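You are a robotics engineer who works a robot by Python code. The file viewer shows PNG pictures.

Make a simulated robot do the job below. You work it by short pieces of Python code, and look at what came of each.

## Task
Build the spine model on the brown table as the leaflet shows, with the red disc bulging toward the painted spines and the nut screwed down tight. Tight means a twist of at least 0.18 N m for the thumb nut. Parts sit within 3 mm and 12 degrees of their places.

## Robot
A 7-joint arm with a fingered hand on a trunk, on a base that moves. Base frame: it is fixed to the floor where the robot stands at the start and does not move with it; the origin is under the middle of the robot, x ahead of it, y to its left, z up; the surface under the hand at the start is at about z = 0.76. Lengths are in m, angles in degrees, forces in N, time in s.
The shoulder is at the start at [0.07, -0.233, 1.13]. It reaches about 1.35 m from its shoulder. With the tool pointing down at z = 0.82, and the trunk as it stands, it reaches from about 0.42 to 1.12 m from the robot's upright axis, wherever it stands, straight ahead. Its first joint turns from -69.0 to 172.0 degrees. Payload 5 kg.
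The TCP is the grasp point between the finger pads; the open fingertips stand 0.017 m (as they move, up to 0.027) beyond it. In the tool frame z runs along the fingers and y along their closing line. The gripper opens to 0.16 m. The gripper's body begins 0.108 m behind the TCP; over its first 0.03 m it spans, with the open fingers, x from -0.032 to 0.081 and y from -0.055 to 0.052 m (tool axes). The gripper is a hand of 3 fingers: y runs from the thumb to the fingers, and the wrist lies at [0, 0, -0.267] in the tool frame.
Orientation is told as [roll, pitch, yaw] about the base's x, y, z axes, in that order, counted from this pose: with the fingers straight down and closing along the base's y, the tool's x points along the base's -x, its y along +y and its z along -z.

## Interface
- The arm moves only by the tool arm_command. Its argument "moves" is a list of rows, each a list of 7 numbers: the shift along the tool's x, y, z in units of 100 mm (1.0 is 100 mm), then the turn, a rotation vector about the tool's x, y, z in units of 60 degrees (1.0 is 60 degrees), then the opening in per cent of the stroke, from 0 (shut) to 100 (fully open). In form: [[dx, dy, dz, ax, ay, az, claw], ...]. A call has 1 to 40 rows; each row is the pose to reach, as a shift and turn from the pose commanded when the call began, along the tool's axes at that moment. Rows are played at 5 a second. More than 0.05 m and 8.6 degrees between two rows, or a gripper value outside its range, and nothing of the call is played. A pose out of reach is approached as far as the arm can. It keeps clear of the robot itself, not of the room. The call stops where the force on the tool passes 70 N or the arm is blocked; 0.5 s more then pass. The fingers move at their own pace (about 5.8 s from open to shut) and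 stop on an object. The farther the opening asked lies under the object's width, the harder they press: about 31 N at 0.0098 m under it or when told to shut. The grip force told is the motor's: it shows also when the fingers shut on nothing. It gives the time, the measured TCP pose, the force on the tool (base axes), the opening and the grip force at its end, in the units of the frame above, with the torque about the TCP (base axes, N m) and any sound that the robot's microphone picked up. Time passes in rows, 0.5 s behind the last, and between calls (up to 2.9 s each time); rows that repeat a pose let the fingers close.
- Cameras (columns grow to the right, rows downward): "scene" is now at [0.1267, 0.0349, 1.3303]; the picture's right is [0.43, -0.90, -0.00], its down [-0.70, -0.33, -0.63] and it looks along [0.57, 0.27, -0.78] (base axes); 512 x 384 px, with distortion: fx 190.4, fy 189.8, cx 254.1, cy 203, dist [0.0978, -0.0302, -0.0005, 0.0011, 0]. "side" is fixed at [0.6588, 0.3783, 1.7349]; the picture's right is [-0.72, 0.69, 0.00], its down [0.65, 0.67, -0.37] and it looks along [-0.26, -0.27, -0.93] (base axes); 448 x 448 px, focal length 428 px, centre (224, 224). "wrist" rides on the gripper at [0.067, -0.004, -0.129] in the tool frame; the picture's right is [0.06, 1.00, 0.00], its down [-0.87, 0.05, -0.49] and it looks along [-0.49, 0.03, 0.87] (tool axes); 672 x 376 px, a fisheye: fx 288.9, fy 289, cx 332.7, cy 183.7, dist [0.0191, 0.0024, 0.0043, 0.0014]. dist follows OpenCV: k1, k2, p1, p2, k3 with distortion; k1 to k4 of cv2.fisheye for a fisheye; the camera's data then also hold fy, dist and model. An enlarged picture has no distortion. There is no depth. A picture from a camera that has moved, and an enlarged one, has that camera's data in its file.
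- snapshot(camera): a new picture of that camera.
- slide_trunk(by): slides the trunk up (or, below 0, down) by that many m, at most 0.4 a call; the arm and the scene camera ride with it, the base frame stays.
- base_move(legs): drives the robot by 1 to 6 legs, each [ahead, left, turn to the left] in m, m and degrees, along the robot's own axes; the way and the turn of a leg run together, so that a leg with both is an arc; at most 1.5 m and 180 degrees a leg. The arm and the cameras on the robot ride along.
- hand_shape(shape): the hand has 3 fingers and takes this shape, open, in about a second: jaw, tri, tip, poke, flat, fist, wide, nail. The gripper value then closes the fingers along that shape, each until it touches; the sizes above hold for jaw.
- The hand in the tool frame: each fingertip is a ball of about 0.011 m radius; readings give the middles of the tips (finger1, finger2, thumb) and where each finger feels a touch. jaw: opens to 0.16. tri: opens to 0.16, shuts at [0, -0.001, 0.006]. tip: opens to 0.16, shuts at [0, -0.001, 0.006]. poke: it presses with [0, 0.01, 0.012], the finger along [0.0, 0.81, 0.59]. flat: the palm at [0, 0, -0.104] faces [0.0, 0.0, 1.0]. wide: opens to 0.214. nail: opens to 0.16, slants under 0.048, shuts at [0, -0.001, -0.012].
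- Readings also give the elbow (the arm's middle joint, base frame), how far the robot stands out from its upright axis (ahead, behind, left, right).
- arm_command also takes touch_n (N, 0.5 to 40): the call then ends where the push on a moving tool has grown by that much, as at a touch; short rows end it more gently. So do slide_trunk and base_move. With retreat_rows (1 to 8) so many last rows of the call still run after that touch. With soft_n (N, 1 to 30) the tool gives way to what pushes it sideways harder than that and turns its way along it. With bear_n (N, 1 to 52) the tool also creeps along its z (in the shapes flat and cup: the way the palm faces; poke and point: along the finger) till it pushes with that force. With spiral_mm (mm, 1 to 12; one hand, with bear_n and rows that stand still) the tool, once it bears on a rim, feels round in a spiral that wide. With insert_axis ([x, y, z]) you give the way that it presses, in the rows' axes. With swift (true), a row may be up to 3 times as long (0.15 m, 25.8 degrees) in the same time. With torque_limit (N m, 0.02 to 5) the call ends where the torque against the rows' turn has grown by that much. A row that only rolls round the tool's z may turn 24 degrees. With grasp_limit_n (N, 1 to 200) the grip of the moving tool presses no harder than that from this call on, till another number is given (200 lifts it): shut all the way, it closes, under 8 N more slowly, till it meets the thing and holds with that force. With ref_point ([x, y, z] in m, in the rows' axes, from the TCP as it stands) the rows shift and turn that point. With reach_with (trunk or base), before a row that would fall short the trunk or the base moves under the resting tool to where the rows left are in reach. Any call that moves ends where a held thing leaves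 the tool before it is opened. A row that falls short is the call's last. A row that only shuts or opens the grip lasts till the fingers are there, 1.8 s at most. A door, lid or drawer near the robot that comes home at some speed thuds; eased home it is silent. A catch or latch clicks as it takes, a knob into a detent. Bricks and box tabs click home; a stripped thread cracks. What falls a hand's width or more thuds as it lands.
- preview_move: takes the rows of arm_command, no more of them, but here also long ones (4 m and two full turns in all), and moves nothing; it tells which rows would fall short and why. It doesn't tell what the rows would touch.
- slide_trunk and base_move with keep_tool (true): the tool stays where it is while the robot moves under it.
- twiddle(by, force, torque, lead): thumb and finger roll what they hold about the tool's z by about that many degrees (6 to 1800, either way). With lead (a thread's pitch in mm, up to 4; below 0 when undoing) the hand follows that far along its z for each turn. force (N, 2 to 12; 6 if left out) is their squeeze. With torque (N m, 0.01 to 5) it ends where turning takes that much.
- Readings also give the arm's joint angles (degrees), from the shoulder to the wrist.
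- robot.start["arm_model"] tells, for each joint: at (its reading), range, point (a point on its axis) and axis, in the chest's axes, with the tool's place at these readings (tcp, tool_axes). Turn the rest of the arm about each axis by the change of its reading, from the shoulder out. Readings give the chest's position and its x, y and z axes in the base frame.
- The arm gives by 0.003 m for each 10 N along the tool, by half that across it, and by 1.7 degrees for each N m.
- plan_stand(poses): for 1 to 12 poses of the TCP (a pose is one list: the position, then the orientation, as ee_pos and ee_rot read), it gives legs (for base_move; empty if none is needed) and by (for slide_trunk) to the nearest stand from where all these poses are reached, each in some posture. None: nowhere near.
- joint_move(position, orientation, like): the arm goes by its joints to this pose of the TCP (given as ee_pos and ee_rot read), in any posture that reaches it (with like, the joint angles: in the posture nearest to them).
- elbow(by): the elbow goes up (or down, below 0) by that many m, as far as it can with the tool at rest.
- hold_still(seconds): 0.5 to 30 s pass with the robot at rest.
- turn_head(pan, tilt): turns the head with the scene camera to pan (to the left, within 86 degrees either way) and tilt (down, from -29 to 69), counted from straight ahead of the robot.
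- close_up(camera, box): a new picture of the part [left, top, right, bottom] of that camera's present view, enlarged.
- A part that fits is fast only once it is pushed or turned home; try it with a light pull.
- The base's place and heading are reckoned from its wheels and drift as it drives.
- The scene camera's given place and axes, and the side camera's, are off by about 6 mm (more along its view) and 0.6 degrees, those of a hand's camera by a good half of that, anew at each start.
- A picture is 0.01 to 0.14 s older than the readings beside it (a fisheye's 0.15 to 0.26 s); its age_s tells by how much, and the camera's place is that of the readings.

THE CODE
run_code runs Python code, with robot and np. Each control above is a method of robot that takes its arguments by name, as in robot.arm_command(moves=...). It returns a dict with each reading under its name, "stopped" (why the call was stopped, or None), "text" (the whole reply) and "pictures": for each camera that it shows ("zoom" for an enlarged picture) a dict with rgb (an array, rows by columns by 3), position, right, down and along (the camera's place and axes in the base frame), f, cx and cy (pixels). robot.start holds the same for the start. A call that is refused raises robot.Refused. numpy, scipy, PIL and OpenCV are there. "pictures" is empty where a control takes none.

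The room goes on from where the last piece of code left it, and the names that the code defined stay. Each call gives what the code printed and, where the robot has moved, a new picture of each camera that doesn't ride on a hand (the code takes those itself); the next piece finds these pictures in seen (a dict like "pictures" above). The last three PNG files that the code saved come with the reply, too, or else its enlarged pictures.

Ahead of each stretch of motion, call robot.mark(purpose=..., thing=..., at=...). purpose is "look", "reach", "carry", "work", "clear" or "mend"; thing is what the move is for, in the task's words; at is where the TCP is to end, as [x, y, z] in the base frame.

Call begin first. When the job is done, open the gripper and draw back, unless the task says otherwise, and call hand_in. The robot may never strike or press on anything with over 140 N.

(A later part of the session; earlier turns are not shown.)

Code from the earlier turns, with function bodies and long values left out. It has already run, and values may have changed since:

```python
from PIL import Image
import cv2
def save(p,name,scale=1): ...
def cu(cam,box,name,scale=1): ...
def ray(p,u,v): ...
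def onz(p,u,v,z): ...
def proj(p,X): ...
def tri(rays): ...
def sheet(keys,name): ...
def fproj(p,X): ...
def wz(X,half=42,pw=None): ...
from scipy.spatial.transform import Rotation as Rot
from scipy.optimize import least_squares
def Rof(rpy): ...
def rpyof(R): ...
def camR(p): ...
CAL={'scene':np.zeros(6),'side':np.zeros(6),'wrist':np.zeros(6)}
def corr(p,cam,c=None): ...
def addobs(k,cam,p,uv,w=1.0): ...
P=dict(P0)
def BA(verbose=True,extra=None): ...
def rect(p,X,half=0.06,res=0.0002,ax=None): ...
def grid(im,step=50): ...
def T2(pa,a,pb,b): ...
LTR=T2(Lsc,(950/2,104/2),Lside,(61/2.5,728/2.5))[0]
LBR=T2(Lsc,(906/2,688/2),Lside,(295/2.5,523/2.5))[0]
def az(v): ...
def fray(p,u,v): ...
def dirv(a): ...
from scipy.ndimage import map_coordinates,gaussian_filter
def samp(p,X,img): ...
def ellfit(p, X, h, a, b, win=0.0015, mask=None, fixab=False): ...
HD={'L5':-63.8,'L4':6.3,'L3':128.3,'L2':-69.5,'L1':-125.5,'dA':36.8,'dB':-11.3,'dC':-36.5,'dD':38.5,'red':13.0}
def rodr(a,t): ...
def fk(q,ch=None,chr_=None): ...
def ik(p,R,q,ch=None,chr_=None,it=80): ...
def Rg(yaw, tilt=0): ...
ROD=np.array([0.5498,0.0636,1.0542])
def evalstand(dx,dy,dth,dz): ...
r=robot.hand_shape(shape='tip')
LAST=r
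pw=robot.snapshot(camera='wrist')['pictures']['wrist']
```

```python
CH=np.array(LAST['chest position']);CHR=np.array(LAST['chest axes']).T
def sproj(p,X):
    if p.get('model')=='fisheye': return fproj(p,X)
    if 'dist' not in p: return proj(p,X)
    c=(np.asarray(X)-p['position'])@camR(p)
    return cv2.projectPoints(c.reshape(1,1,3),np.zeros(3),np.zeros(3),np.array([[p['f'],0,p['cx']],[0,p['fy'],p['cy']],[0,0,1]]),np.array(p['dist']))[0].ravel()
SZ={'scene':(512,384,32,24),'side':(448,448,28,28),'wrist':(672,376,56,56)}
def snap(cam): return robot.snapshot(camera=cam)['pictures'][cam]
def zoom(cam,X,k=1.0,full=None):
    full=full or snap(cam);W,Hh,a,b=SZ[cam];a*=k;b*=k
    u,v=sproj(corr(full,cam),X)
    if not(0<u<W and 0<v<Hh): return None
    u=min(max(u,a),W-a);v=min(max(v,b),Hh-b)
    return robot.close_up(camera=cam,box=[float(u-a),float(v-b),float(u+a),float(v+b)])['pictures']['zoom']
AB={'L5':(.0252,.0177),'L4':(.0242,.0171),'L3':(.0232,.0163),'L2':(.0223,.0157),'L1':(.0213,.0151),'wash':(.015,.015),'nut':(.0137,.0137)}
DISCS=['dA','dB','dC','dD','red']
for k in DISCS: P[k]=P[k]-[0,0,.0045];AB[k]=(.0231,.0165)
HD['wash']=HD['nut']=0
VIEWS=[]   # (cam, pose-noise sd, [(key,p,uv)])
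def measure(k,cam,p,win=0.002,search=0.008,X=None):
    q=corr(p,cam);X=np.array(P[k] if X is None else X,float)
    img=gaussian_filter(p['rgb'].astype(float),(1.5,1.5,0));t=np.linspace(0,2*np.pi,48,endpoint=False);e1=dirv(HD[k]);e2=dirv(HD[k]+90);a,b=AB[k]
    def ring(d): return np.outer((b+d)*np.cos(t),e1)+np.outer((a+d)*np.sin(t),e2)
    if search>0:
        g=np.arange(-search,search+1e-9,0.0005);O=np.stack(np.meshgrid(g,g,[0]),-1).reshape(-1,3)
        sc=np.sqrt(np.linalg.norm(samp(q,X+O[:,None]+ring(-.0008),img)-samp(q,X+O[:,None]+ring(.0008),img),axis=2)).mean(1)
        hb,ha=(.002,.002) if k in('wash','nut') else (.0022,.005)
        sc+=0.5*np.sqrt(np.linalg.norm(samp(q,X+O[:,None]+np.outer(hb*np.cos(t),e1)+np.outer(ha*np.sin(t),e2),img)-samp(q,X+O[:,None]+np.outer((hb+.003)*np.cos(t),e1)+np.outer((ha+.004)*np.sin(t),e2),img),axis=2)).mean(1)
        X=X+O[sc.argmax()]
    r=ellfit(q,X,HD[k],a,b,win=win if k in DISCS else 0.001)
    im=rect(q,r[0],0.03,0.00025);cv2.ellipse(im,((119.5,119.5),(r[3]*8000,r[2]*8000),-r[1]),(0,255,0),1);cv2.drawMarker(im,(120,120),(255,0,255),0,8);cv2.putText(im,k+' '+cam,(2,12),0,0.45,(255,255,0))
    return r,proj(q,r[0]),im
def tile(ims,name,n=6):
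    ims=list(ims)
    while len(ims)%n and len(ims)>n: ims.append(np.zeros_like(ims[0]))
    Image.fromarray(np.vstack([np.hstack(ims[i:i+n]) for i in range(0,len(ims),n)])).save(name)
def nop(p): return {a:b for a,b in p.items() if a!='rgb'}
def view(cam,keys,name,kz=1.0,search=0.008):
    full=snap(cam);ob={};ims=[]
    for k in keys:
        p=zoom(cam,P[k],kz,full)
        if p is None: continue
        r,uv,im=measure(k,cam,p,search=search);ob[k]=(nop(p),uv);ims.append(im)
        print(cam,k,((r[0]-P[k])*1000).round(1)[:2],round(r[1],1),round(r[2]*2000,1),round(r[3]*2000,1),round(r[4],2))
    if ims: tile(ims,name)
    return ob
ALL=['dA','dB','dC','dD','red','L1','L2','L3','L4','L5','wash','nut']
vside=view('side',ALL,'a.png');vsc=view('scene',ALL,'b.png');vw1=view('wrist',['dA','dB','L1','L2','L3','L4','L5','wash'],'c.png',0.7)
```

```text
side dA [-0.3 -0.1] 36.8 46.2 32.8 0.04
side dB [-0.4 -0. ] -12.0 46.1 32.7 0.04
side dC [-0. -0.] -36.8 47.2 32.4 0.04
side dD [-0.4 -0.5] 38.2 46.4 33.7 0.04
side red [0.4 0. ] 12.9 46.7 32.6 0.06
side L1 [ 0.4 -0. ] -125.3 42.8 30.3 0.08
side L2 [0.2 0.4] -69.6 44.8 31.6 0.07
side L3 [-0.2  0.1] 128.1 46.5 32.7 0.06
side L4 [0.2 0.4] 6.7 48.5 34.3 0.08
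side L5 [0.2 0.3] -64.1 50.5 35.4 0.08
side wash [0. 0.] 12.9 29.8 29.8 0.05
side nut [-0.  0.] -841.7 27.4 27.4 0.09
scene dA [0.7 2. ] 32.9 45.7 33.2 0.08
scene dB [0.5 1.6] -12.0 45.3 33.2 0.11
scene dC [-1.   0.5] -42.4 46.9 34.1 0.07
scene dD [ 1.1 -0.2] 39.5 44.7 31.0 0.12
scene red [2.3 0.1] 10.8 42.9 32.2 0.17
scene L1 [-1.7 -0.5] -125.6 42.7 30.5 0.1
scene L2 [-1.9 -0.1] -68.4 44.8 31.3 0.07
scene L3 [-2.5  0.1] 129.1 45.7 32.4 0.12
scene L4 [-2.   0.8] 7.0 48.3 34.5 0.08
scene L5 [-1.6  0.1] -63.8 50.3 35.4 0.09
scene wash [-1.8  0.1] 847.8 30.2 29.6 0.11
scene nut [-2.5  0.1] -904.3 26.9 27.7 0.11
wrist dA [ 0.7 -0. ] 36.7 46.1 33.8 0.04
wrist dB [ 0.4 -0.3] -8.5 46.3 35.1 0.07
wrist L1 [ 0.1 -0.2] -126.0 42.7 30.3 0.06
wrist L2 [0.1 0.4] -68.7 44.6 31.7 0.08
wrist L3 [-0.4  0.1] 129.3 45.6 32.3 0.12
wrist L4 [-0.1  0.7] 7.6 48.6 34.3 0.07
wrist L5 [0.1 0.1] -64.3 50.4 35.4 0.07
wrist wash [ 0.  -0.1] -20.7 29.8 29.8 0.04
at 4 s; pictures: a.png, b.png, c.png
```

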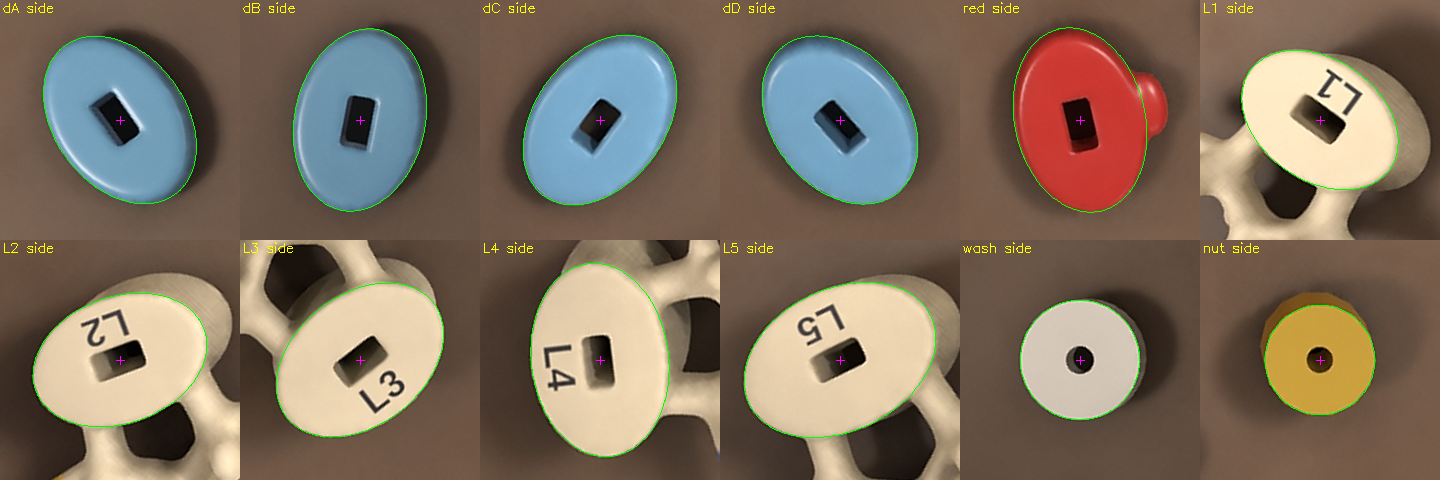

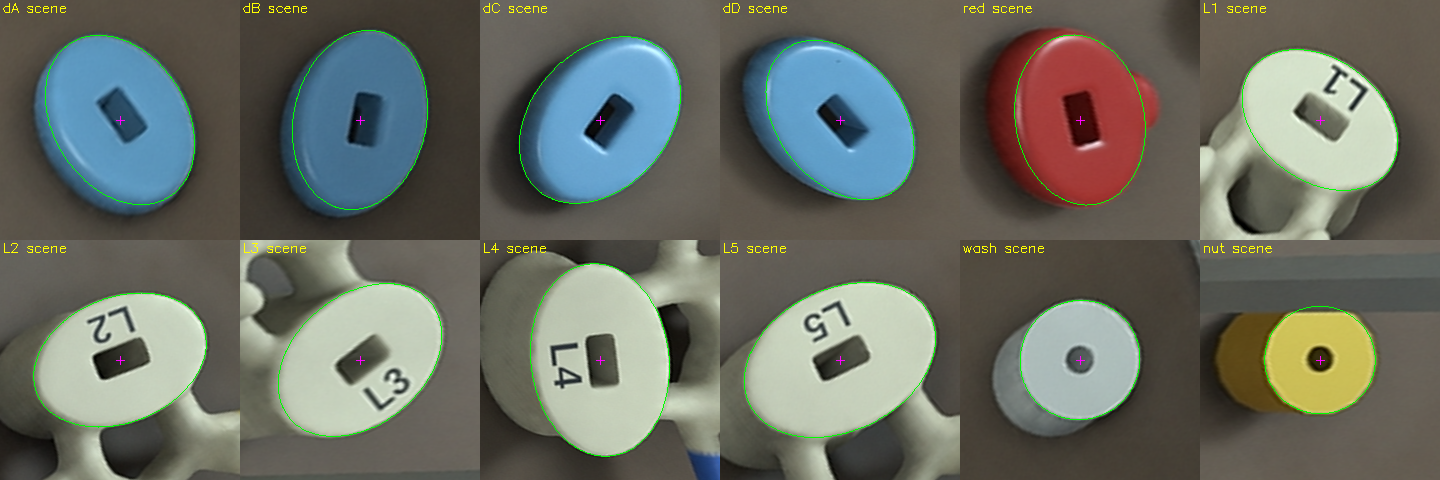

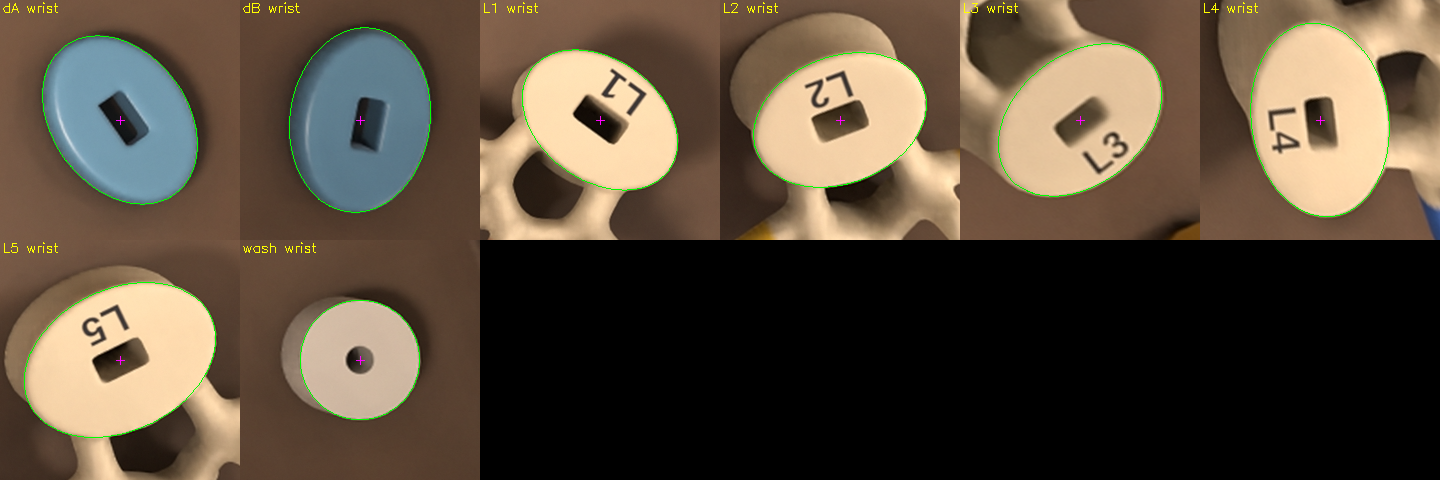

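```python
def tipview(cam,X=None,kz=0.6):
    X=P['tip'] if X is None else X
    p=zoom(cam,X,kz);q=corr(p,cam)
    return p,grid(rect(q,X,0.01,0.00005),40)
pt_sc,i1=tipview('scene');pt_si,i2=tipview('side');tile([i1,i2],'a.png')
for k in DISCS: vsc.pop(k,None)
VIEWS=[('side',vside),('scene',vsc),('wrist',vw1)]
ZT=None
def BA(verbose=True):
    keys=sorted({k for c,v in VIEWS for k in v}); cams=list(CAL);nk=len(keys)
    x0=np.concatenate([CAL[c] for c in cams]+[P[k] for k in keys]+[np.zeros(6*len(VIEWS))])
    pre=[]
    for c,v in VIEWS:
        ks=list(v);p=v[ks[0]][0];R=camR(p)
        D=np.array([[(v[k][1][0]-v[k][0]['cx'])/v[k][0]['f'],(v[k][1][1]-v[k][0]['cy'])/v[k][0]['f'],1] for k in ks]);D/=np.linalg.norm(D,axis=1)[:,None]
        pre.append((cams.index(c),np.array(p['position']),R,D,[keys.index(k) for k in ks],np.array([0.0004 if k in DISCS else 0.0002 for k in ks])))
    iv=[keys.index(k) for k in ['L1','L2','L3','L4','L5']];idc=[keys.index(k) for k in DISCS]
    def res(x):
        C=x[:18].reshape(3,6);Q=x[18:18+3*nk].reshape(-1,3);N=x[18+3*nk:].reshape(-1,6);r=[];r2=[]
        for (ci,o,R,D,ix,sd),n in zip(pre,N):
            c=C[ci]+n;d=D@(R@Rot.from_rotvec(c[3:]).as_matrix()).T
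            r.append((np.cross(Q[ix]-(o+R@c[:3]),d)/sd[:,None]).ravel())
            r2.append(n/np.array([.0003]*3+[np.radians(.06)]*3))
        for i,c in enumerate(cams):
            s=0.55 if c=='wrist' else 1.2
            r2.append(C[i]/(np.array([.0035,.0035,.007]+[np.radians(.4)]*3)*s))
        zm=Q[iv,2].mean();r2+=[(Q[iv,2]-zm)/.0002,(Q[idc,2]-zm+.0213)/.0005]
        return np.concatenate(r+r2)
    s=least_squares(res,x0,x_scale=0.001);x=s.x;sd=np.sqrt(np.diag(np.linalg.inv(s.jac.T@s.jac)))
    for i,c in enumerate(cams): CAL[c]=x[6*i:6*i+6]
    for i,k in enumerate(keys): P[k]=x[18+3*i:21+3*i]
    if verbose:
        for i,c in enumerate(cams): print(c,(CAL[c][:3]*1000).round(1),np.degrees(CAL[c][3:]).round(2),'sd',(sd[6*i:6*i+3]*1000).round(1),np.degrees(sd[6*i+3:6*i+6]).round(2))
        for i,k in enumerate(keys): print(k,P[k],(sd[18+3*i:21+3*i]*1000).round(1))
        j=0
        for (c,v),pr,n in zip(VIEWS,pre,x[18+3*nk:].reshape(-1,6)):
            m=len(v);print(c,dict(zip(v,(np.linalg.norm(s.fun[j:j+3*m].reshape(-1,3),axis=1)*pr[5]*1000).round(2).tolist())),(n[:3]*1000).round(1),np.degrees(n[3:]).round(2));j+=3*m
from scipy.interpolate import PchipInterpolator
CMD=[np.array(LAST['ee_pos']),Rof(LAST['ee_rot']),100.0]
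def rows_of(poses):
    p0,R_,_=CMD
    return [list(map(float,np.r_[R_.T@(p-p0)*10,Rot.from_matrix(R_.T@R).as_rotvec(degrees=True)/60,np.clip(g,0,100)])) for p,R,g in poses]
def path(wps,vmax=0.035,wmax=7.5,ease=2):
    # smooth path from the commanded pose through waypoints (p,R,g)
    W=[tuple(CMD)]+list(wps);E=np.array([rpyof(w[1]) for w in W]);E[:,2]=np.degrees(np.unwrap(np.radians(E[:,2])))
    Y=np.c_[np.array([w[0] for w in W]),E,[w[2] for w in W]]
    d=np.maximum(np.maximum(np.linalg.norm(np.diff(Y[:,:3],axis=0),axis=1)/vmax,np.linalg.norm(np.diff(E,axis=0),axis=1)/wmax),1e-3);s=np.r_[0,np.cumsum(d)]
    f=PchipInterpolator(s,Y);ss=np.linspace(0,s[-1],400);F=f(ss);RR=Rot.from_euler('xyz',F[:,3:6],degrees=True)
    c=np.r_[0,np.cumsum(np.maximum(np.linalg.norm(np.diff(F[:,:3],axis=0),axis=1)/vmax,np.degrees((RR[:-1].inv()*RR[1:]).magnitude())/wmax)+1e-9)]
    n=1
    while True:
        v=np.minimum(1,np.minimum(np.arange(1,n+1),np.arange(n,0,-1))/(ease+1))
        if v.sum()>=c[-1]: break
        n+=1
    G=f(np.interp(np.cumsum(v)/v.sum()*c[-1],c,ss))
    return [(g[:3],Rof(g[3:6]),g[6]) for g in G]
def brief(r):
    skip=('elbow','trunk travel','robot x','stands out','chest axes','head pan','shape')
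    print(' | '.join(l for l in r['text'].split('\n') if not l.startswith(skip)))
def play(poses,**kw):
    global LAST
    r=robot.arm_command(moves=rows_of(poses),**kw);LAST=r;brief(r)
    if r['stopped'] or 'bear_n' in kw or 'soft_n' in kw: CMD[:]=[np.array(r['ee_pos']),Rof(r['ee_rot']),poses[-1][2]]
    else: CMD[:]=list(poses[-1])
    print('   stopped:',r['stopped'],' err mm',((np.array(r['ee_pos'])-poses[-1][0])*1000).round(1),'deg',Rot.from_matrix(Rof(r['ee_rot'])@poses[-1][1].T).as_rotvec(degrees=True).round(2))
    return r
def pv(poses): print(len(poses),'rows;',robot.preview_move(moves=rows_of(poses))['text'])
def pc(w): return w/0.16*100
def Rz(a): return Rot.from_euler('z',a,degrees=True).as_matrix()
RD=Rg(HD['dD']+90,25)@Rz(-16.4);print(rpyof(RD),rpyof(Rg(201,25)@Rz(-16.4)))
up=np.array([0,0,1.])
w1=(np.array([0.42,0.08,1.06]),Rof([0,-12,105]),pc(0.085));w2=(np.array([0.52,-0.075,0.93]),RD,pc(0.055));w3=(P['dD']+up*0.07,RD,pc(0.046))
pp=path([w1,w2,w3]);pv(pp)
for p,R,g in pp: print(p,rpyof(R).round(0),round(g),round(np.linalg.norm((p-ROD)[:2]),3))
```

```text
[ -7.5003 -23.9177 146.4908] [  -7.5003  -23.9177 -141.0092]
26 rows; every row is in reach
fingertips at the last pose, as now bent (base frame): [[0.511, -0.15, 0.816], [0.488, -0.135, 0.828], [0.607, 0.002, 0.844]]
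[0.2909 0.3781 1.1352] [-0. -0.  3.] 99 0.407
[0.2943 0.3658 1.1348] [-0. -0.  8.] 97 0.396
[0.2999 0.3469 1.1336] [-0. -1. 15.] 93 0.378
[0.3063 0.3275 1.1316] [-0. -1. 22.] 90 0.359
[0.3134 0.3077 1.1287] [-0. -2. 30.] 87 0.34
[0.3212 0.2875 1.1252] [-0. -2. 37.] 83 0.32
[0.3297 0.2668 1.1208] [-0. -3. 45.] 80 0.3
[0.3387 0.2456 1.1158] [-0. -4. 52.] 77 0.279
[0.3484 0.224  1.11  ] [-0. -5. 59.] 74 0.257
[0.3586 0.202  1.1035] [-0. -6. 67.] 70 0.236
[0.3694 0.1795 1.0964] [-0. -7. 74.] 67 0.214
[0.3807 0.1566 1.0887] [-0. -8. 81.] 64 0.193
[0.3925 0.1333 1.0804] [-0. -9. 89.] 60 0.172
[0.4047 0.1095 1.0715] [ -0. -10.  96.] 57 0.152
[0.4172 0.0853 1.0621] [ -0. -12. 103.] 54 0.134
[0.43   0.0601 1.0515] [ -0. -13. 111.] 51 0.12
[0.4431 0.0335 1.0384] [ -1. -15. 118.] 48 0.111
[0.4569 0.0062 1.0229] [ -3. -17. 125.] 45 0.109
[ 0.471  -0.0201  1.0054] [ -4. -19. 132.] 43 0.115
[ 0.4858 -0.0443  0.9854] [ -5. -21. 139.] 40 0.125
[ 0.5015 -0.0643  0.9619] [ -7. -23. 144.] 37 0.137
[ 0.518  -0.0748  0.9337] [ -7. -24. 146.] 35 0.142
[ 0.5327 -0.0749  0.9023] [ -8. -24. 146.] 32 0.14
[ 0.5447 -0.074   0.8698] [ -8. -24. 146.] 30 0.138
[ 0.5519 -0.0727  0.8479] [ -8. -24. 146.] 29 0.136
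[ 0.5554 -0.0717  0.8369] [ -8. -24. 146.] 29 0.135
at 4 s; pictures: scene, side, a.png
```

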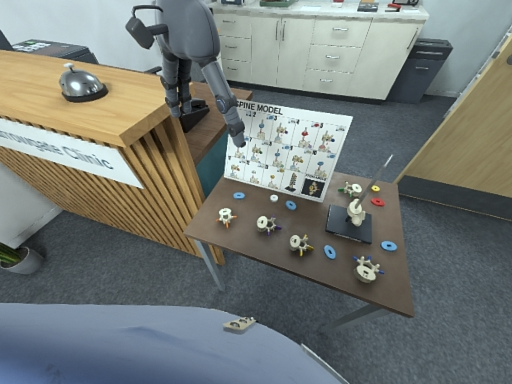

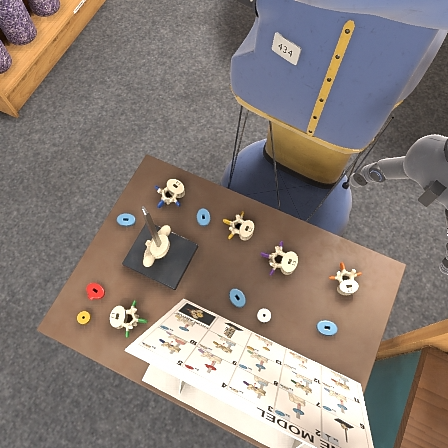

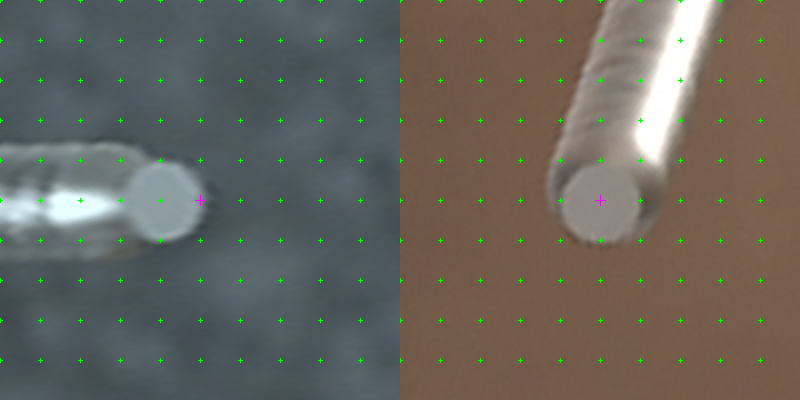

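```python
vsc['tip']=(nop(pt_sc),proj(corr(pt_sc,'scene'),P['tip']+[-.0018,-.00005,0]));vside['tip']=(nop(pt_si),proj(corr(pt_si,'side'),P['tip']+[0,-.00015,0]))
BA(False)
def hand_spheres(g):
    h=g/100*.08+.011;S=[]
    for x,sg in((.015,1),(-.015,1),(0,-1)):
        for t in np.linspace(0,1,7): S.append((x,sg*(h*(1-t)+.04*t+0.016*np.sin(np.pi*t)),.008-.112*t,.012+.004*t))
    for z in(-.135,-.17): 
        for y in(-.024,0,.024): S.append((0,y,z,.036))
    for z in(-.21,-.267): S.append((0,0,z,.05))
    S.append((.075,-.004,-.145,.028));return np.array(S)
LN=dirv(21);LT=dirv(111);LU=(LTR-LBR)/np.linalg.norm(LTR-LBR)
def clear(poses,held=0):
    out={'rod':9,'leaf':9,'counter':9}
    for p,R,g in poses:
        S=hand_spheres(g)
        if held: S=np.vstack([S,[0,0,.012,held]])
        X=p+S[:,:3]@R.T;rr=S[:,3]
        d=X-P['tip'];out['rod']=min(out['rod'],(np.sqrt(d[:,0]**2+d[:,1]**2+np.maximum(d[:,2],0)**2)-rr-.005).min())
        d=X-LBR;N=LBR+np.outer(np.clip(d@LT,0,.42),LT)+np.outer(np.clip(d@LU,0,.3),LU);out['leaf']=min(out['leaf'],(np.linalg.norm(X-N,axis=1)-rr).min())
        d=X-[0.148,0.4778,1.135];out['counter']=min(out['counter'],(np.hypot(np.maximum(-(d@dirv(110)),0),np.maximum(d[:,2],0))-rr).min())
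    return {k:round(float(v),3) for k,v in out.items()}
w1=(np.array([0.41,0.08,1.04]),Rof([0,-12,105]),pc(0.085))
pp=path([w1]);print(clear(pp),len(pp))
robot.mark(purpose='reach',thing='first blue disc',at=[0.555,-0.072,0.785])
r=play(pp)
pw=snap('wrist');save(pw,'a.png',1.5)
vw2=view('wrist',ALL,'b.png')
```

```text
{'rod': 0.067, 'leaf': 0.242, 'counter': 0.041} 17
time: 8.1 | ee_pos: [0.4083, 0.0792, 1.0406] | ee_rot: [-0.2, -11.9, 104.9] | wrist_force: [0.0, 0.7, -0.5] | ft_torque: [0.01, -0.02, 0.02] | width: 0.0849 | grip_force: 0.1 | fingertips: [[0.0154, 0.0521, 0.0061], [-0.0154, 0.0533, 0.0057], [-0.0002, -0.0549, 0.0051]] | joint angles: [135.2, 37.6, -101.2, 139.2, -59.6, 31.8, 22.1] | joints allow a turn about the tool's z of: [150.0, -190.0] | chest position: [-0.0435, -0.0099, 1.1286]
   stopped: None  err mm [-1.7 -0.8  0.6] deg [-0.05 -0.21 -0.14]
wrist dA [-1.3  0.1] 34.8 44.4 32.4 0.14
wrist dB [-0.6 -2.7] -11.3 49.3 32.9 0.06
wrist dC [-0.2 -2.8] -36.5 46.5 33.0 0.03
wrist L1 [-0.5 -4. ] -126.7 43.0 30.5 0.11
wrist L2 [-0.6 -3.3] -69.5 45.2 31.9 0.08
wrist L3 [-0.3 -3.4] 128.2 47.4 33.1 0.09
wrist L5 [-0.8 -3.5] -63.1 50.5 35.5 0.08
wrist wash [-0.6 -3.4] 33.5 29.9 30.4 0.08
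at 8 s; pictures: scene, side, a.png, b.png
```

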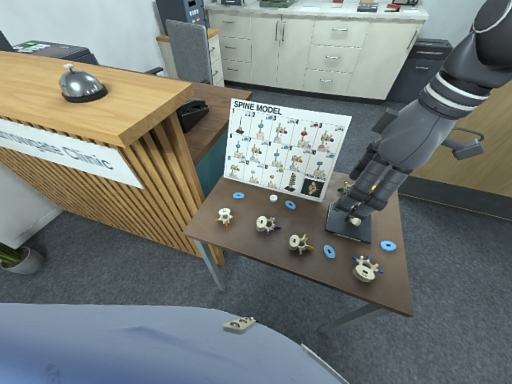

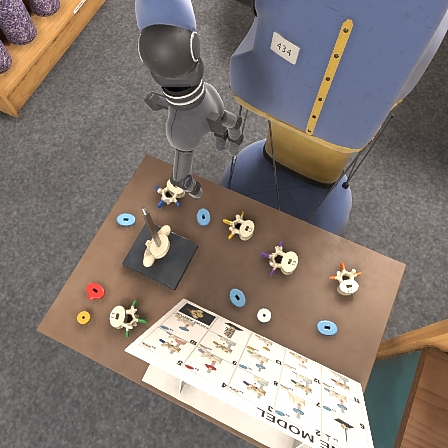

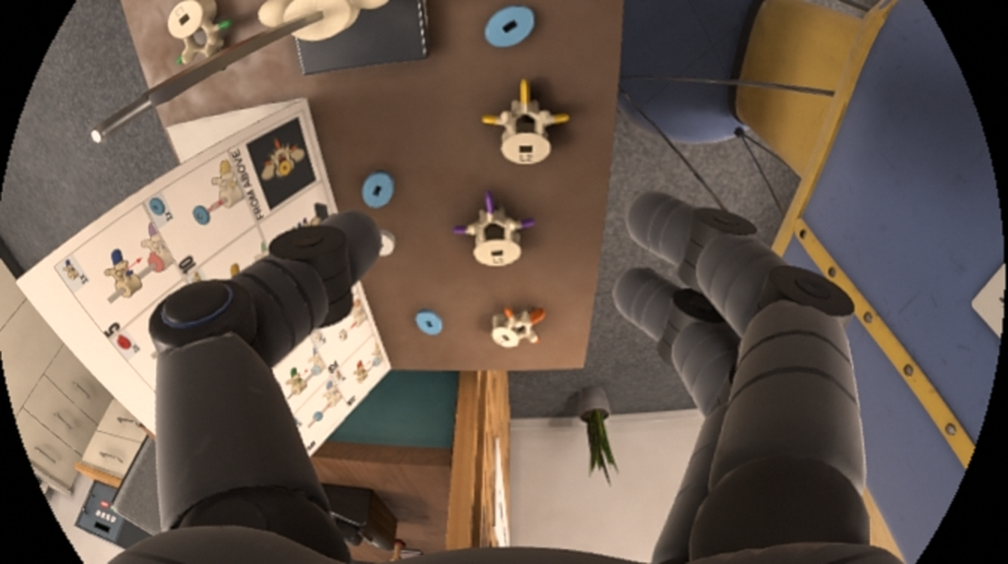

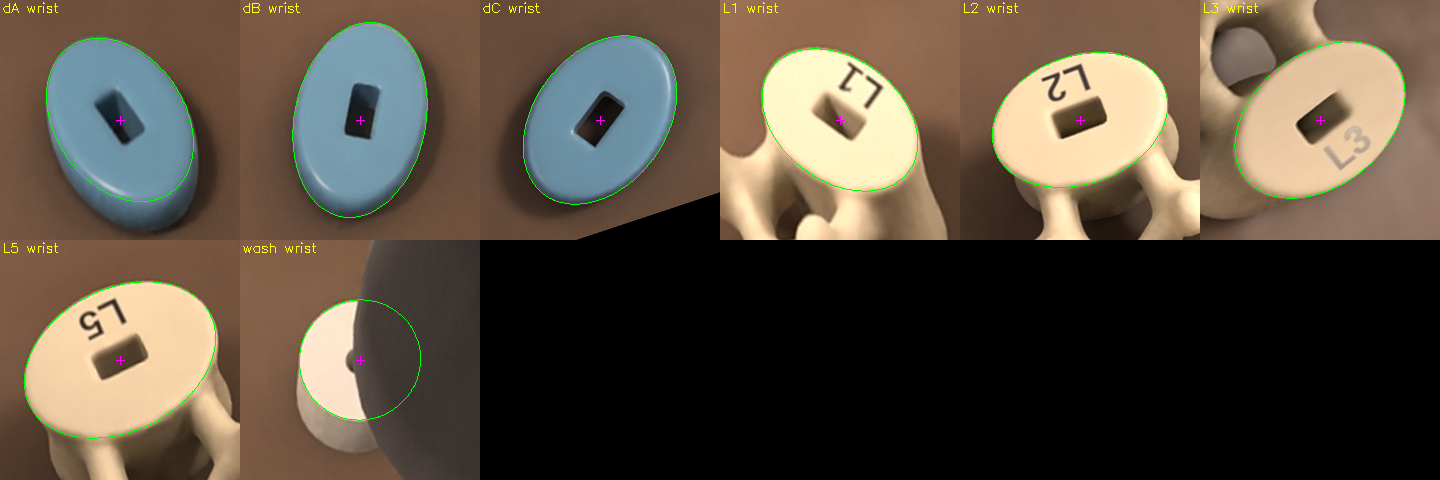

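```python
for k in ['dA','wash']: vw2.pop(k)
VIEWS.append(('wrist',vw2));BA()
pt_w,i1=tipview('wrist',kz=0.7);Xt=P['tip'].copy();tile([i1],'a.png')
pL5=zoom('wrist',P['L5']+dirv(HD['L5'])*0.02,0.8);pL5s=zoom('scene',P['L5']+dirv(HD['L5'])*0.02,0.7);pL5d=zoom('side',P['L5']+dirv(HD['L5'])*0.02,0.9)
# epipolar heights: rectify on the top plane in part axes
ax=(dirv(HD['L5']),dirv(HD['L5']+90))
ims=[grid(rect(corr(p,c),P['L5']+ax[0]*0.02,0.06,0.0002,ax),50) for p,c in((pL5,'wrist'),(pL5s,'scene'),(pL5d,'side'))];tile(ims,'b.png')
```

```text
scene [  5.3  -2.5 -16.8] [-0.38  0.04  0.38] sd [1.7 2.1 3.3] [0.11 0.13 0.14]
side [-2.2 -1.5  5.4] [ 0.16 -0.19 -0.2 ] sd [2.4 2.3 4.4] [0.13 0.15 0.16]
wrist [-0.  -1.6  0.8] [-0.08 -0.32 -0.02] sd [1.1 1.6 2.4] [0.07 0.11 0.15]
L1 [0.2976 0.4025 0.7817] [1.1 0.9 2.9]
L2 [0.3655 0.1445 0.7818] [0.8 0.9 2.9]
L3 [0.7169 0.0948 0.7818] [1.7 1.4 2.9]
L4 [ 0.414  -0.0573  0.7818] [1.2 2.  2.9]
L5 [0.352  0.2709 0.7818] [0.8 0.5 2.9]
dA [0.3979 0.4304 0.7607] [0.8 0.9 2.9]
dB [0.4945 0.2451 0.761 ] [0.6 0.6 2.9]
dC [0.4152 0.045  0.7607] [0.9 1.5 2.9]
dD [ 0.5564 -0.0811  0.7605] [1.4 2.2 2.9]
nut [0.7738 0.0411 0.7706] [2.1 1.7 3. ]
red [0.7184 0.0081 0.7605] [1.9 1.8 2.9]
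tip [0.551  0.0574 1.0525] [1.2 1.4 2.4]
wash [0.4794 0.315  0.7668] [0.6 0.5 2.9]
side {'dA': 0.29, 'dB': 0.16, 'dC': 0.25, 'dD': 0.0, 'red': 0.0, 'L1': 0.06, 'L2': 0.08, 'L3': 0.11, 'L4': 0.15, 'L5': 0.12, 'wash': 0.05, 'nut': 0.02, 'tip': 0.03} [-0. -0.  0.] [ 0. -0. -0.]
scene {'L1': 0.02, 'L2': 0.14, 'L3': 0.08, 'L4': 0.09, 'L5': 0.06, 'wash': 0.02, 'nut': 0.02, 'tip': 0.03} [ 0. -0. -0.] [-0.01  0.    0.01]
wrist {'dA': 0.3, 'dB': 0.24, 'L1': 0.06, 'L2': 0.07, 'L3': 0.11, 'L4': 0.12, 'L5': 0.09, 'wash': 0.05} [ 0. -0. -0.] [ 0.01 -0.03 -0.01]
wrist {'dB': 0.31, 'dC': 0.24, 'L1': 0.07, 'L2': 0.01, 'L3': 0.07, 'L5': 0.1} [-0. -0.  0.] [-0.02  0.    0.01]
at 8 s; pictures: a.png, b.png
```

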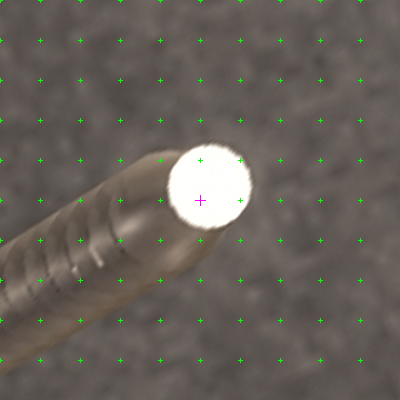

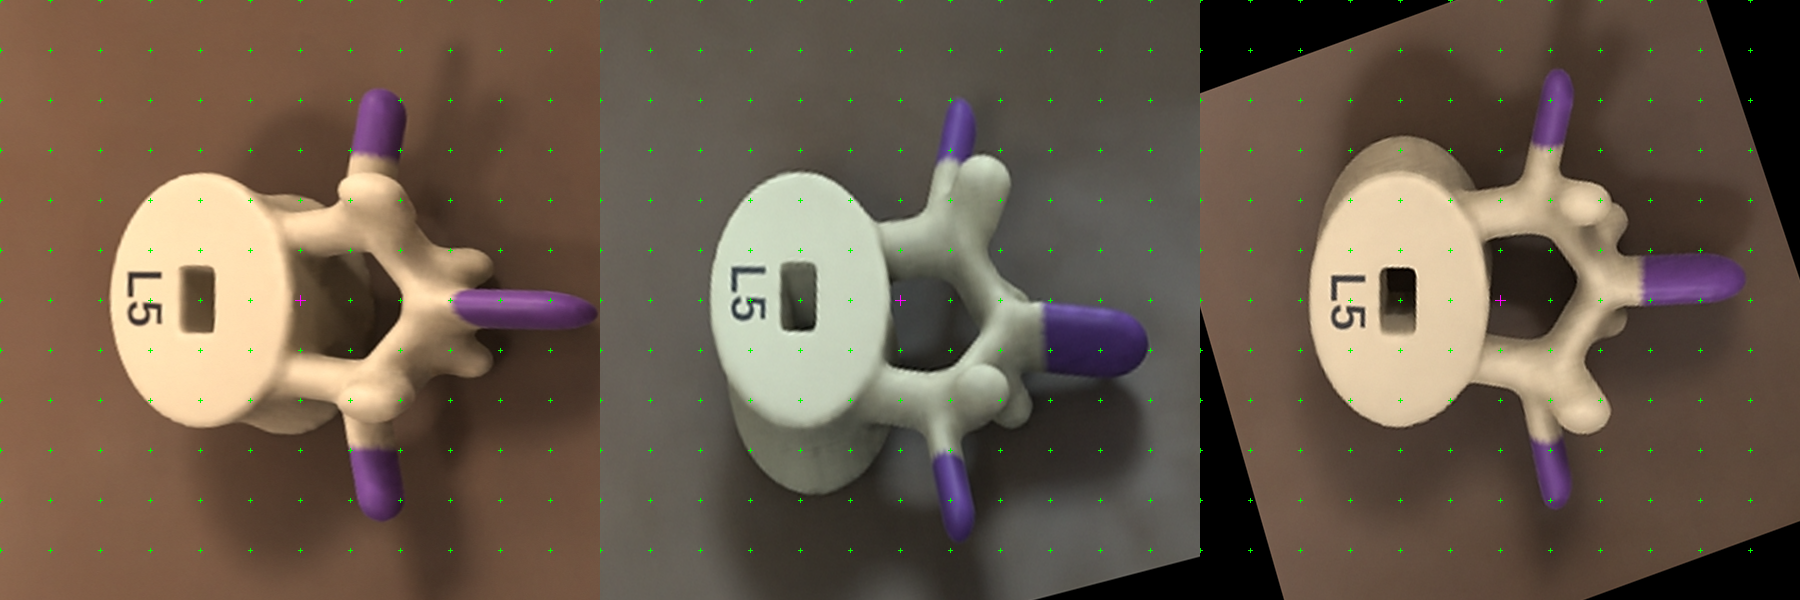

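```python
vw2['tip']=(nop(pt_w),proj(corr(pt_w,'wrist'),Xt+[.0005,.0007,0]));BA(False);print(P['tip'],P['dD'])
def sync(r=None):
    r=r or LAST;CMD[0]=np.array(r['ee_pos']);CMD[1]=Rof(r['ee_rot'])
def play(poses,**kw):
    global LAST
    r=robot.arm_command(moves=rows_of(poses),**kw);LAST=r;brief(r);sync(r);CMD[2]=poses[-1][2]
    print('   stopped:',r['stopped'],' err mm',((np.array(r['ee_pos'])-poses[-1][0])*1000).round(1),'deg',Rot.from_matrix(Rof(r['ee_rot'])@poses[-1][1].T).as_rotvec(degrees=True).round(2))
    return r
sync()
C2=np.array([-0.0077,-0.001,0.0055])
w2=(np.array([0.50,-0.075,0.93]),RD,pc(0.058));w3=(P['dD']+up*0.05-RD@C2,RD,pc(0.046))
pp=path([w2,w3]);print(clear(pp),len(pp))
r=play(pp)
pw=snap('wrist');save(pw,'a.png',1.5)
vw3=view('wrist',['dD','dC','L4','L2'],'b.png',1.5)
```

```text
[0.5508 0.0577 1.0529] [ 0.5565 -0.0811  0.7606]
{'rod': 0.047, 'leaf': 0.217, 'counter': 0.441} 13
time: 11.6 | ee_pos: [0.5628, -0.087, 0.8119] | ee_rot: [-7.3, -24.1, 146.5] | wrist_force: [-0.3, -0.9, -0.2] | ft_torque: [0.06, -0.01, 0.01] | width: 0.0473 | grip_force: 0.0 | fingertips: [[0.015, 0.034, 0.0058], [-0.0149, 0.0341, 0.0057], [-0.0003, -0.0351, 0.0045]] | joint angles: [116.2, 60.7, -121.5, 125.5, -59.1, 24.2, -62.4] | joints allow a turn about the tool's z of: [230.0, -110.0] | chest position: [-0.0431, -0.0125, 1.1297]
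   stopped: None  err mm [-0.5  0.6 -0.4] deg [-0.05  0.25  0.09]
wrist dD [-1.5  4.7] 42.0 46.5 32.9 0.07
wrist dC [-4.7  7.6] -41.0 45.3 33.2 0.18
wrist L4 [0.6 2. ] 6.1 48.0 34.2 0.09
wrist L2 [2.1 0.9] -71.5 44.7 31.6 0.13
at 12 s; pictures: scene, side, a.png, b.png
```

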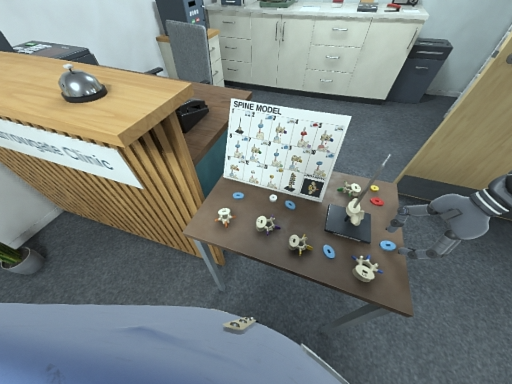

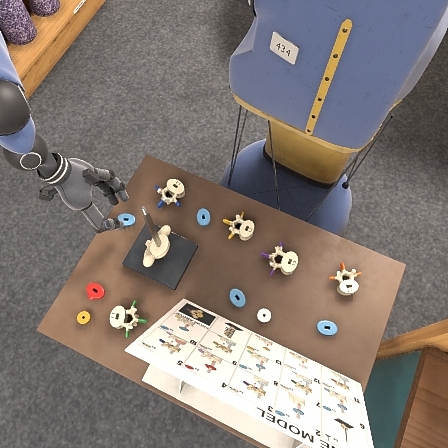

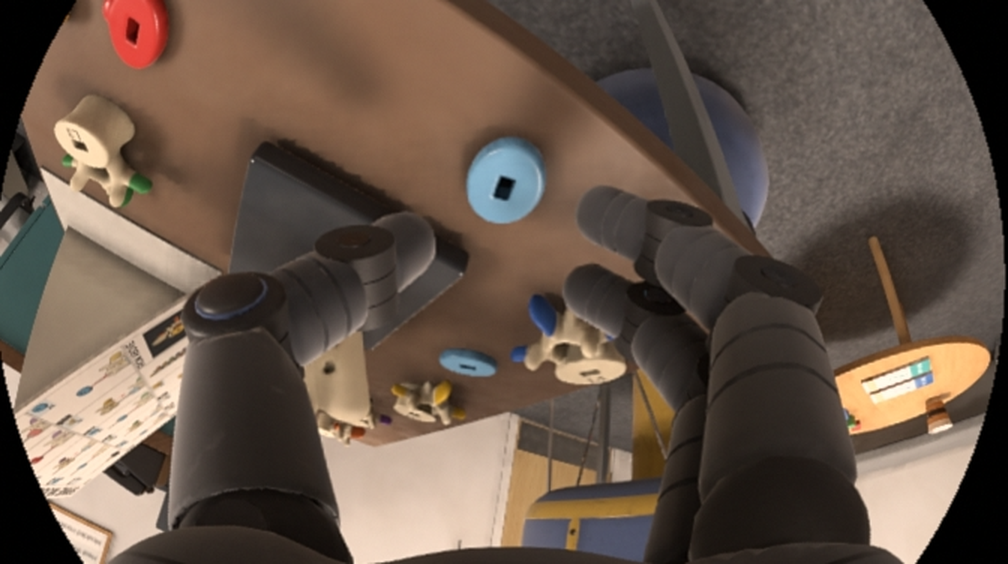

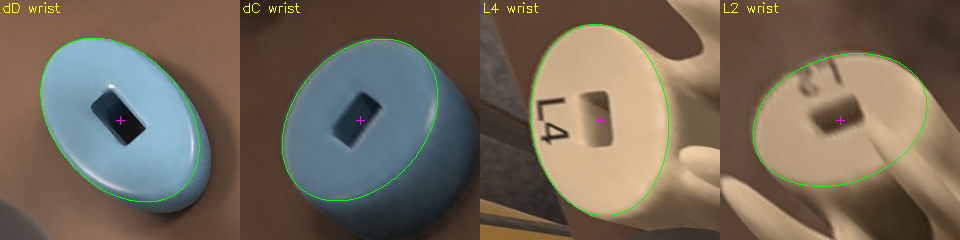

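```python
for k in ['dD','dC']: vw3.pop(k)
v=view('wrist',['L3'],'c.png',0.8);vw3.update(v)
VIEWS.append(('wrist',vw3));BA()
pd=zoom('wrist',P['dD'],0.8);save(pd,'a.png')
pr=zoom('wrist',P['red'],0.6);pcc=zoom('wrist',P['dC'],0.6)
tile([grid(rect(corr(p,'wrist'),P[k]+up*.0045,0.03,0.0001,(dirv(HD[k]),dirv(HD[k]+90))),50) for p,k in((pd,'dD'),(pr,'red'),(pcc,'dC'))],'b.png')
```

```text
wrist L3 [0.6 2.1] 128.8 47.6 32.4 0.11
scene [  5.5  -4.  -16.5] [-0.37  0.01  0.33] sd [1.4 1.6 2.4] [0.09 0.12 0.12]
side [-1.4 -1.7  5.7] [ 0.14 -0.21 -0.25] sd [1.5 2.  3. ] [0.12 0.11 0.14]
wrist [ 0.1 -0.7  0.3] [-0.15 -0.3  -0.1 ] sd [0.9 1.2 2. ] [0.05 0.1  0.11]
L1 [0.2979 0.4026 0.7838] [0.7 0.6 2. ]
L2 [0.3659 0.1453 0.7837] [0.6 0.6 2. ]
L3 [0.7164 0.0961 0.7839] [0.9 0.8 2. ]
L4 [ 0.4144 -0.0559  0.7837] [0.9 0.9 2. ]
L5 [0.3523 0.2714 0.7838] [0.6 0.5 2. ]
dA [0.398  0.4305 0.7628] [0.7 0.6 2. ]
dB [0.4945 0.2458 0.763 ] [0.6 0.4 2. ]
dC [0.4156 0.0461 0.7627] [0.8 0.7 2. ]
dD [ 0.5565 -0.0795  0.7625] [1.1 1.  2. ]
nut [0.7732 0.0425 0.7726] [1.1 0.9 2. ]
red [0.718  0.0095 0.7625] [1.1 1.  2. ]
tip [0.5509 0.0586 1.0539] [0.9 0.7 2.1]
wash [0.4794 0.3155 0.7688] [0.5 0.4 2. ]
side {'dA': 0.3, 'dB': 0.18, 'dC': 0.23, 'dD': 0.0, 'red': 0.0, 'L1': 0.09, 'L2': 0.1, 'L3': 0.08, 'L4': 0.13, 'L5': 0.12, 'wash': 0.05, 'nut': 0.02, 'tip': 0.04} [-0. -0.  0.] [ 0. -0. -0.]
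scene {'L1': 0.02, 'L2': 0.13, 'L3': 0.09, 'L4': 0.08, 'L5': 0.08, 'wash': 0.02, 'nut': 0.02, 'tip': 0.03} [ 0. -0. -0.] [-0.01  0.    0.01]
wrist {'dA': 0.31, 'dB': 0.26, 'L1': 0.04, 'L2': 0.05, 'L3': 0.14, 'L4': 0.12, 'L5': 0.07, 'wash': 0.05} [ 0.  -0.2 -0. ] [ 0.07 -0.02  0.02]
wrist {'dB': 0.36, 'dC': 0.22, 'L1': 0.03, 'L2': 0.1, 'L3': 0.15, 'L5': 0.12, 'tip': 0.01} [-0.3  0.   0.2] [-0.02 -0.05 -0.01]
wrist {'L4': 0.02, 'L2': 0.19, 'L3': 0.12} [ 0.2  0.1 -0.2] [-0.06  0.04 -0.02]
at 12 s; pictures: c.png, a.png, b.png
```

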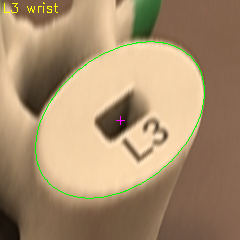

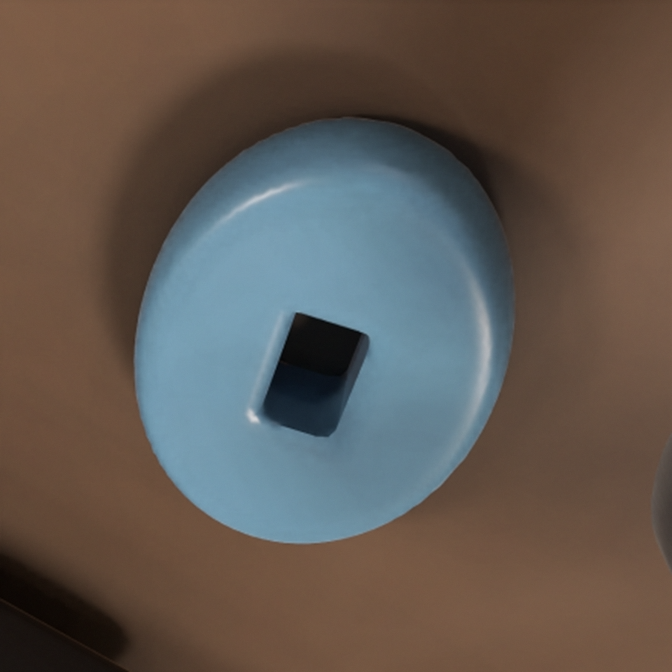

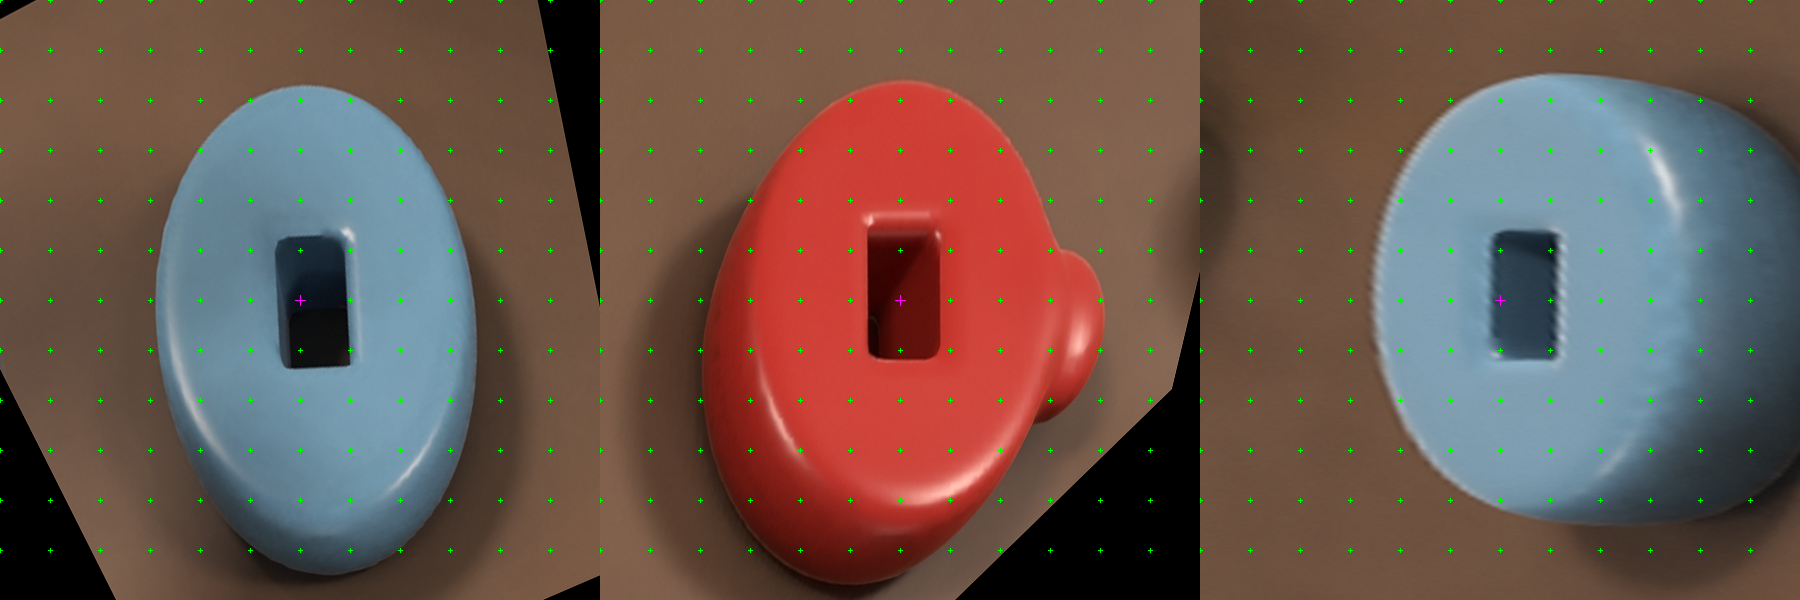

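```python
SH={'a':.023,'b':.0163,'h':.0045,'r':.003}
def model_pts(k,X,R,o,sh):
    # part frame: x = short axis (spine), y = long axis, z up. X = disc centre, or centre of the top face
    oc=R.T@(o-X);pts=[];nrm=[];wt=[]
    def edge(p,t,w):
        v=p-oc;n=np.cross(t,v);n/=np.linalg.norm(n,axis=1)[:,None];pts.append(p);nrm.append(n);wt.append(np.full(len(p),w))
    if k in DISCS:
        v0=-oc/np.linalg.norm(oc);e1=np.cross(v0,[0.01,0.02,1]);e1/=np.linalg.norm(e1);e2=np.cross(v0,e1);t=np.linspace(0,2*np.pi,90,endpoint=False)+.035
        n=np.outer(np.cos(t),e1)+np.outer(np.sin(t),e2)
        for _ in range(3):
            A,B=sh['b']-sh['r'],sh['a']-sh['r'];d=np.hypot(A*n[:,0],B*n[:,1])
            p=np.c_[A*A*n[:,0]/d,B*B*n[:,1]/d,np.sign(n[:,2])*(sh['h']-sh['r'])]+sh['r']*n
            v=p-oc;v/=np.linalg.norm(v,axis=1)[:,None];n=n-v*(n*v).sum(1)[:,None];n/=np.linalg.norm(n,axis=1)[:,None]
        pts.append(p);nrm.append(n);wt.append(np.where((k=='red')&(p[:,0]>0)&(abs(p[:,1])<.011),0,1.));zt=sh['h']-.0002
    else:
        a,b=AB[k];t=np.linspace(0,2*np.pi,90,endpoint=False);edge(np.c_[b*np.cos(t),a*np.sin(t),0*t],np.c_[-b*np.sin(t),a*np.cos(t),0*t],1.);zt=0.0003*(k[0]=='L')
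    if k in('wash','nut'):
        t=np.linspace(0,2*np.pi,36,endpoint=False);rh=.0034 if k=='wash' else .0032
        edge(np.c_[rh*np.cos(t),rh*np.sin(t),0*t],np.c_[-np.sin(t),np.cos(t),0*t],1.)
    else:
        for s in(1,-1):
            y=np.linspace(-.0052,.0052,12);edge(np.c_[0*y+s*.00355,y,0*y+zt],np.tile([0,1.,0],(12,1)),.8)
            x=np.linspace(-.0023,.0023,6);edge(np.c_[x,0*x+s*.00655,0*x+zt],np.tile([1.,0,0],(6,1)),.8)
    return X+np.vstack(pts)@R.T,np.vstack(nrm)@R.T,np.concatenate(wt)
def fit(k,pics,X,R,free=(0,1,5),wins=(.002,.001,.0006),shape=False,name=None,prior=None):
    X=np.array(X,float);R=R.copy();sh=dict(SH);imgs=[gaussian_filter(p['rgb'].astype(float),(1,1,0)) for p in pics];free=list(free)
    for wn in wins:
        data=[]
        for p,img in zip(pics,imgs):
            q,n,w=model_pts(k,X,R,p['position'],sh);s=np.linspace(-wn,wn,41);G=q[:,None]+s[None,:,None]*n[:,None]
            g=np.linalg.norm(np.gradient(samp(p,G,img),axis=1),axis=2)/(s[1]-s[0])*0.0005;j=g.argmax(1);ok=(j>0)&(j<40)&(g.max(1)>12)
            data.append((G[np.arange(len(q)),j],w*ok))
        def up_(y):
            d=np.zeros(6);d[free]=y[:len(free)];s2=dict(sh)
            if shape:
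                for i,kk in enumerate('abhr'): s2[kk]=sh[kk]+y[len(free)+i]*.001
            return X+d[:3]*.001,Rot.from_rotvec(d[3:],degrees=True).as_matrix()@R,s2
        def res(y):
            X2,R2,s2=up_(y);out=[]
            for p,(E,w) in zip(pics,data):
                q,n,_=model_pts(k,X2,R2,p['position'],s2);out.append(((E-q)*n).sum(1)*1000*w)
            return np.concatenate(out)
        s_=least_squares(res,np.zeros(len(free)+4*shape),loss='cauchy',f_scale=wn*200);X,R,sh=up_(s_.x)
    W=np.concatenate([w for E,w in data]);good=((abs(s_.fun)<0.2)&(W>0)).reshape(len(pics),-1).mean(1).round(2)
    if name:
        ims=[]
        for p in pics:
            v=X-p['position'];v/=np.linalg.norm(v);e1=np.cross(v,up);e1/=np.linalg.norm(e1);e2=np.cross(e1,v)
            im=rect(p,X,0.04,0.0002,(e1,e2));q,n,w=model_pts(k,X,R,p['position'],sh);d=q-p['position'];d=d*((X-p['position'])@v/(d@v))[:,None]+p['position']-X
            for a,b in zip(d@e1,d@e2): cv2.circle(im,(int(200+a/.0002),int(200-b/.0002)),1,(0,255,0),-1)
            ims.append(im)
        tile(ims,name)
    print(k,'fit',X,Rot.from_matrix(R).as_euler('xyz',degrees=True).round(1),'inliers',good,{a:round(b*1000,2) for a,b in sh.items()} if shape else '')
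    return X,R,sh
def zc(cam,X,k=1.0): return corr(zoom(cam,X,k),cam)
pics=[corr(pd,'wrist'),zc('scene',P['dD'],.7),zc('side',P['dD'],.7)]
X,R,sh=fit('dD',pics,P['dD']+dirv(40)*.0007,Rz(41),free=(0,1,2,5),shape=True,name='a.png')
for p in pics: fit('dD',[p],X,R,shape=False)
X1,R1,sh=fit('dD',pics[:1],X,R,shape=True,name='b.png')
fit('dC',[corr(pcc,'wrist')],P['dC']+dirv(-36)*.0025,Rz(-36),shape=True,name='c.png');
```

```text
dD fit [ 0.5572 -0.079   0.7629] [ 0.   0.  43.6] inliers [0.55 0.85 0.37] {'a': np.float64(23.5), 'b': np.float64(16.51), 'h': np.float64(4.01), 'r': np.float64(3.54)}
dD fit [ 0.5575 -0.0788  0.7629] [ 0.   0.  41.8] inliers [0.9] 
dD fit [ 0.557  -0.0789  0.7629] [ 0.   0.  41.8] inliers [0.73] 
dD fit [ 0.5567 -0.0791  0.7629] [ 0.   0.  42.1] inliers [0.75] 
dD fit [ 0.5574 -0.0788  0.7629] [ 0.   0.  41.7] inliers [1.] {'a': np.float64(23.07), 'b': np.float64(16.21), 'h': np.float64(3.99), 'r': np.float64(2.53)}
dC fit [0.417  0.0458 0.7627] [  0.    0.  -36.2] inliers [0.88] {'a': np.float64(22.93), 'b': np.float64(17.11), 'h': np.float64(4.21), 'r': np.float64(2.86)}
at 12 s; pictures: a.png, b.png, c.png
```

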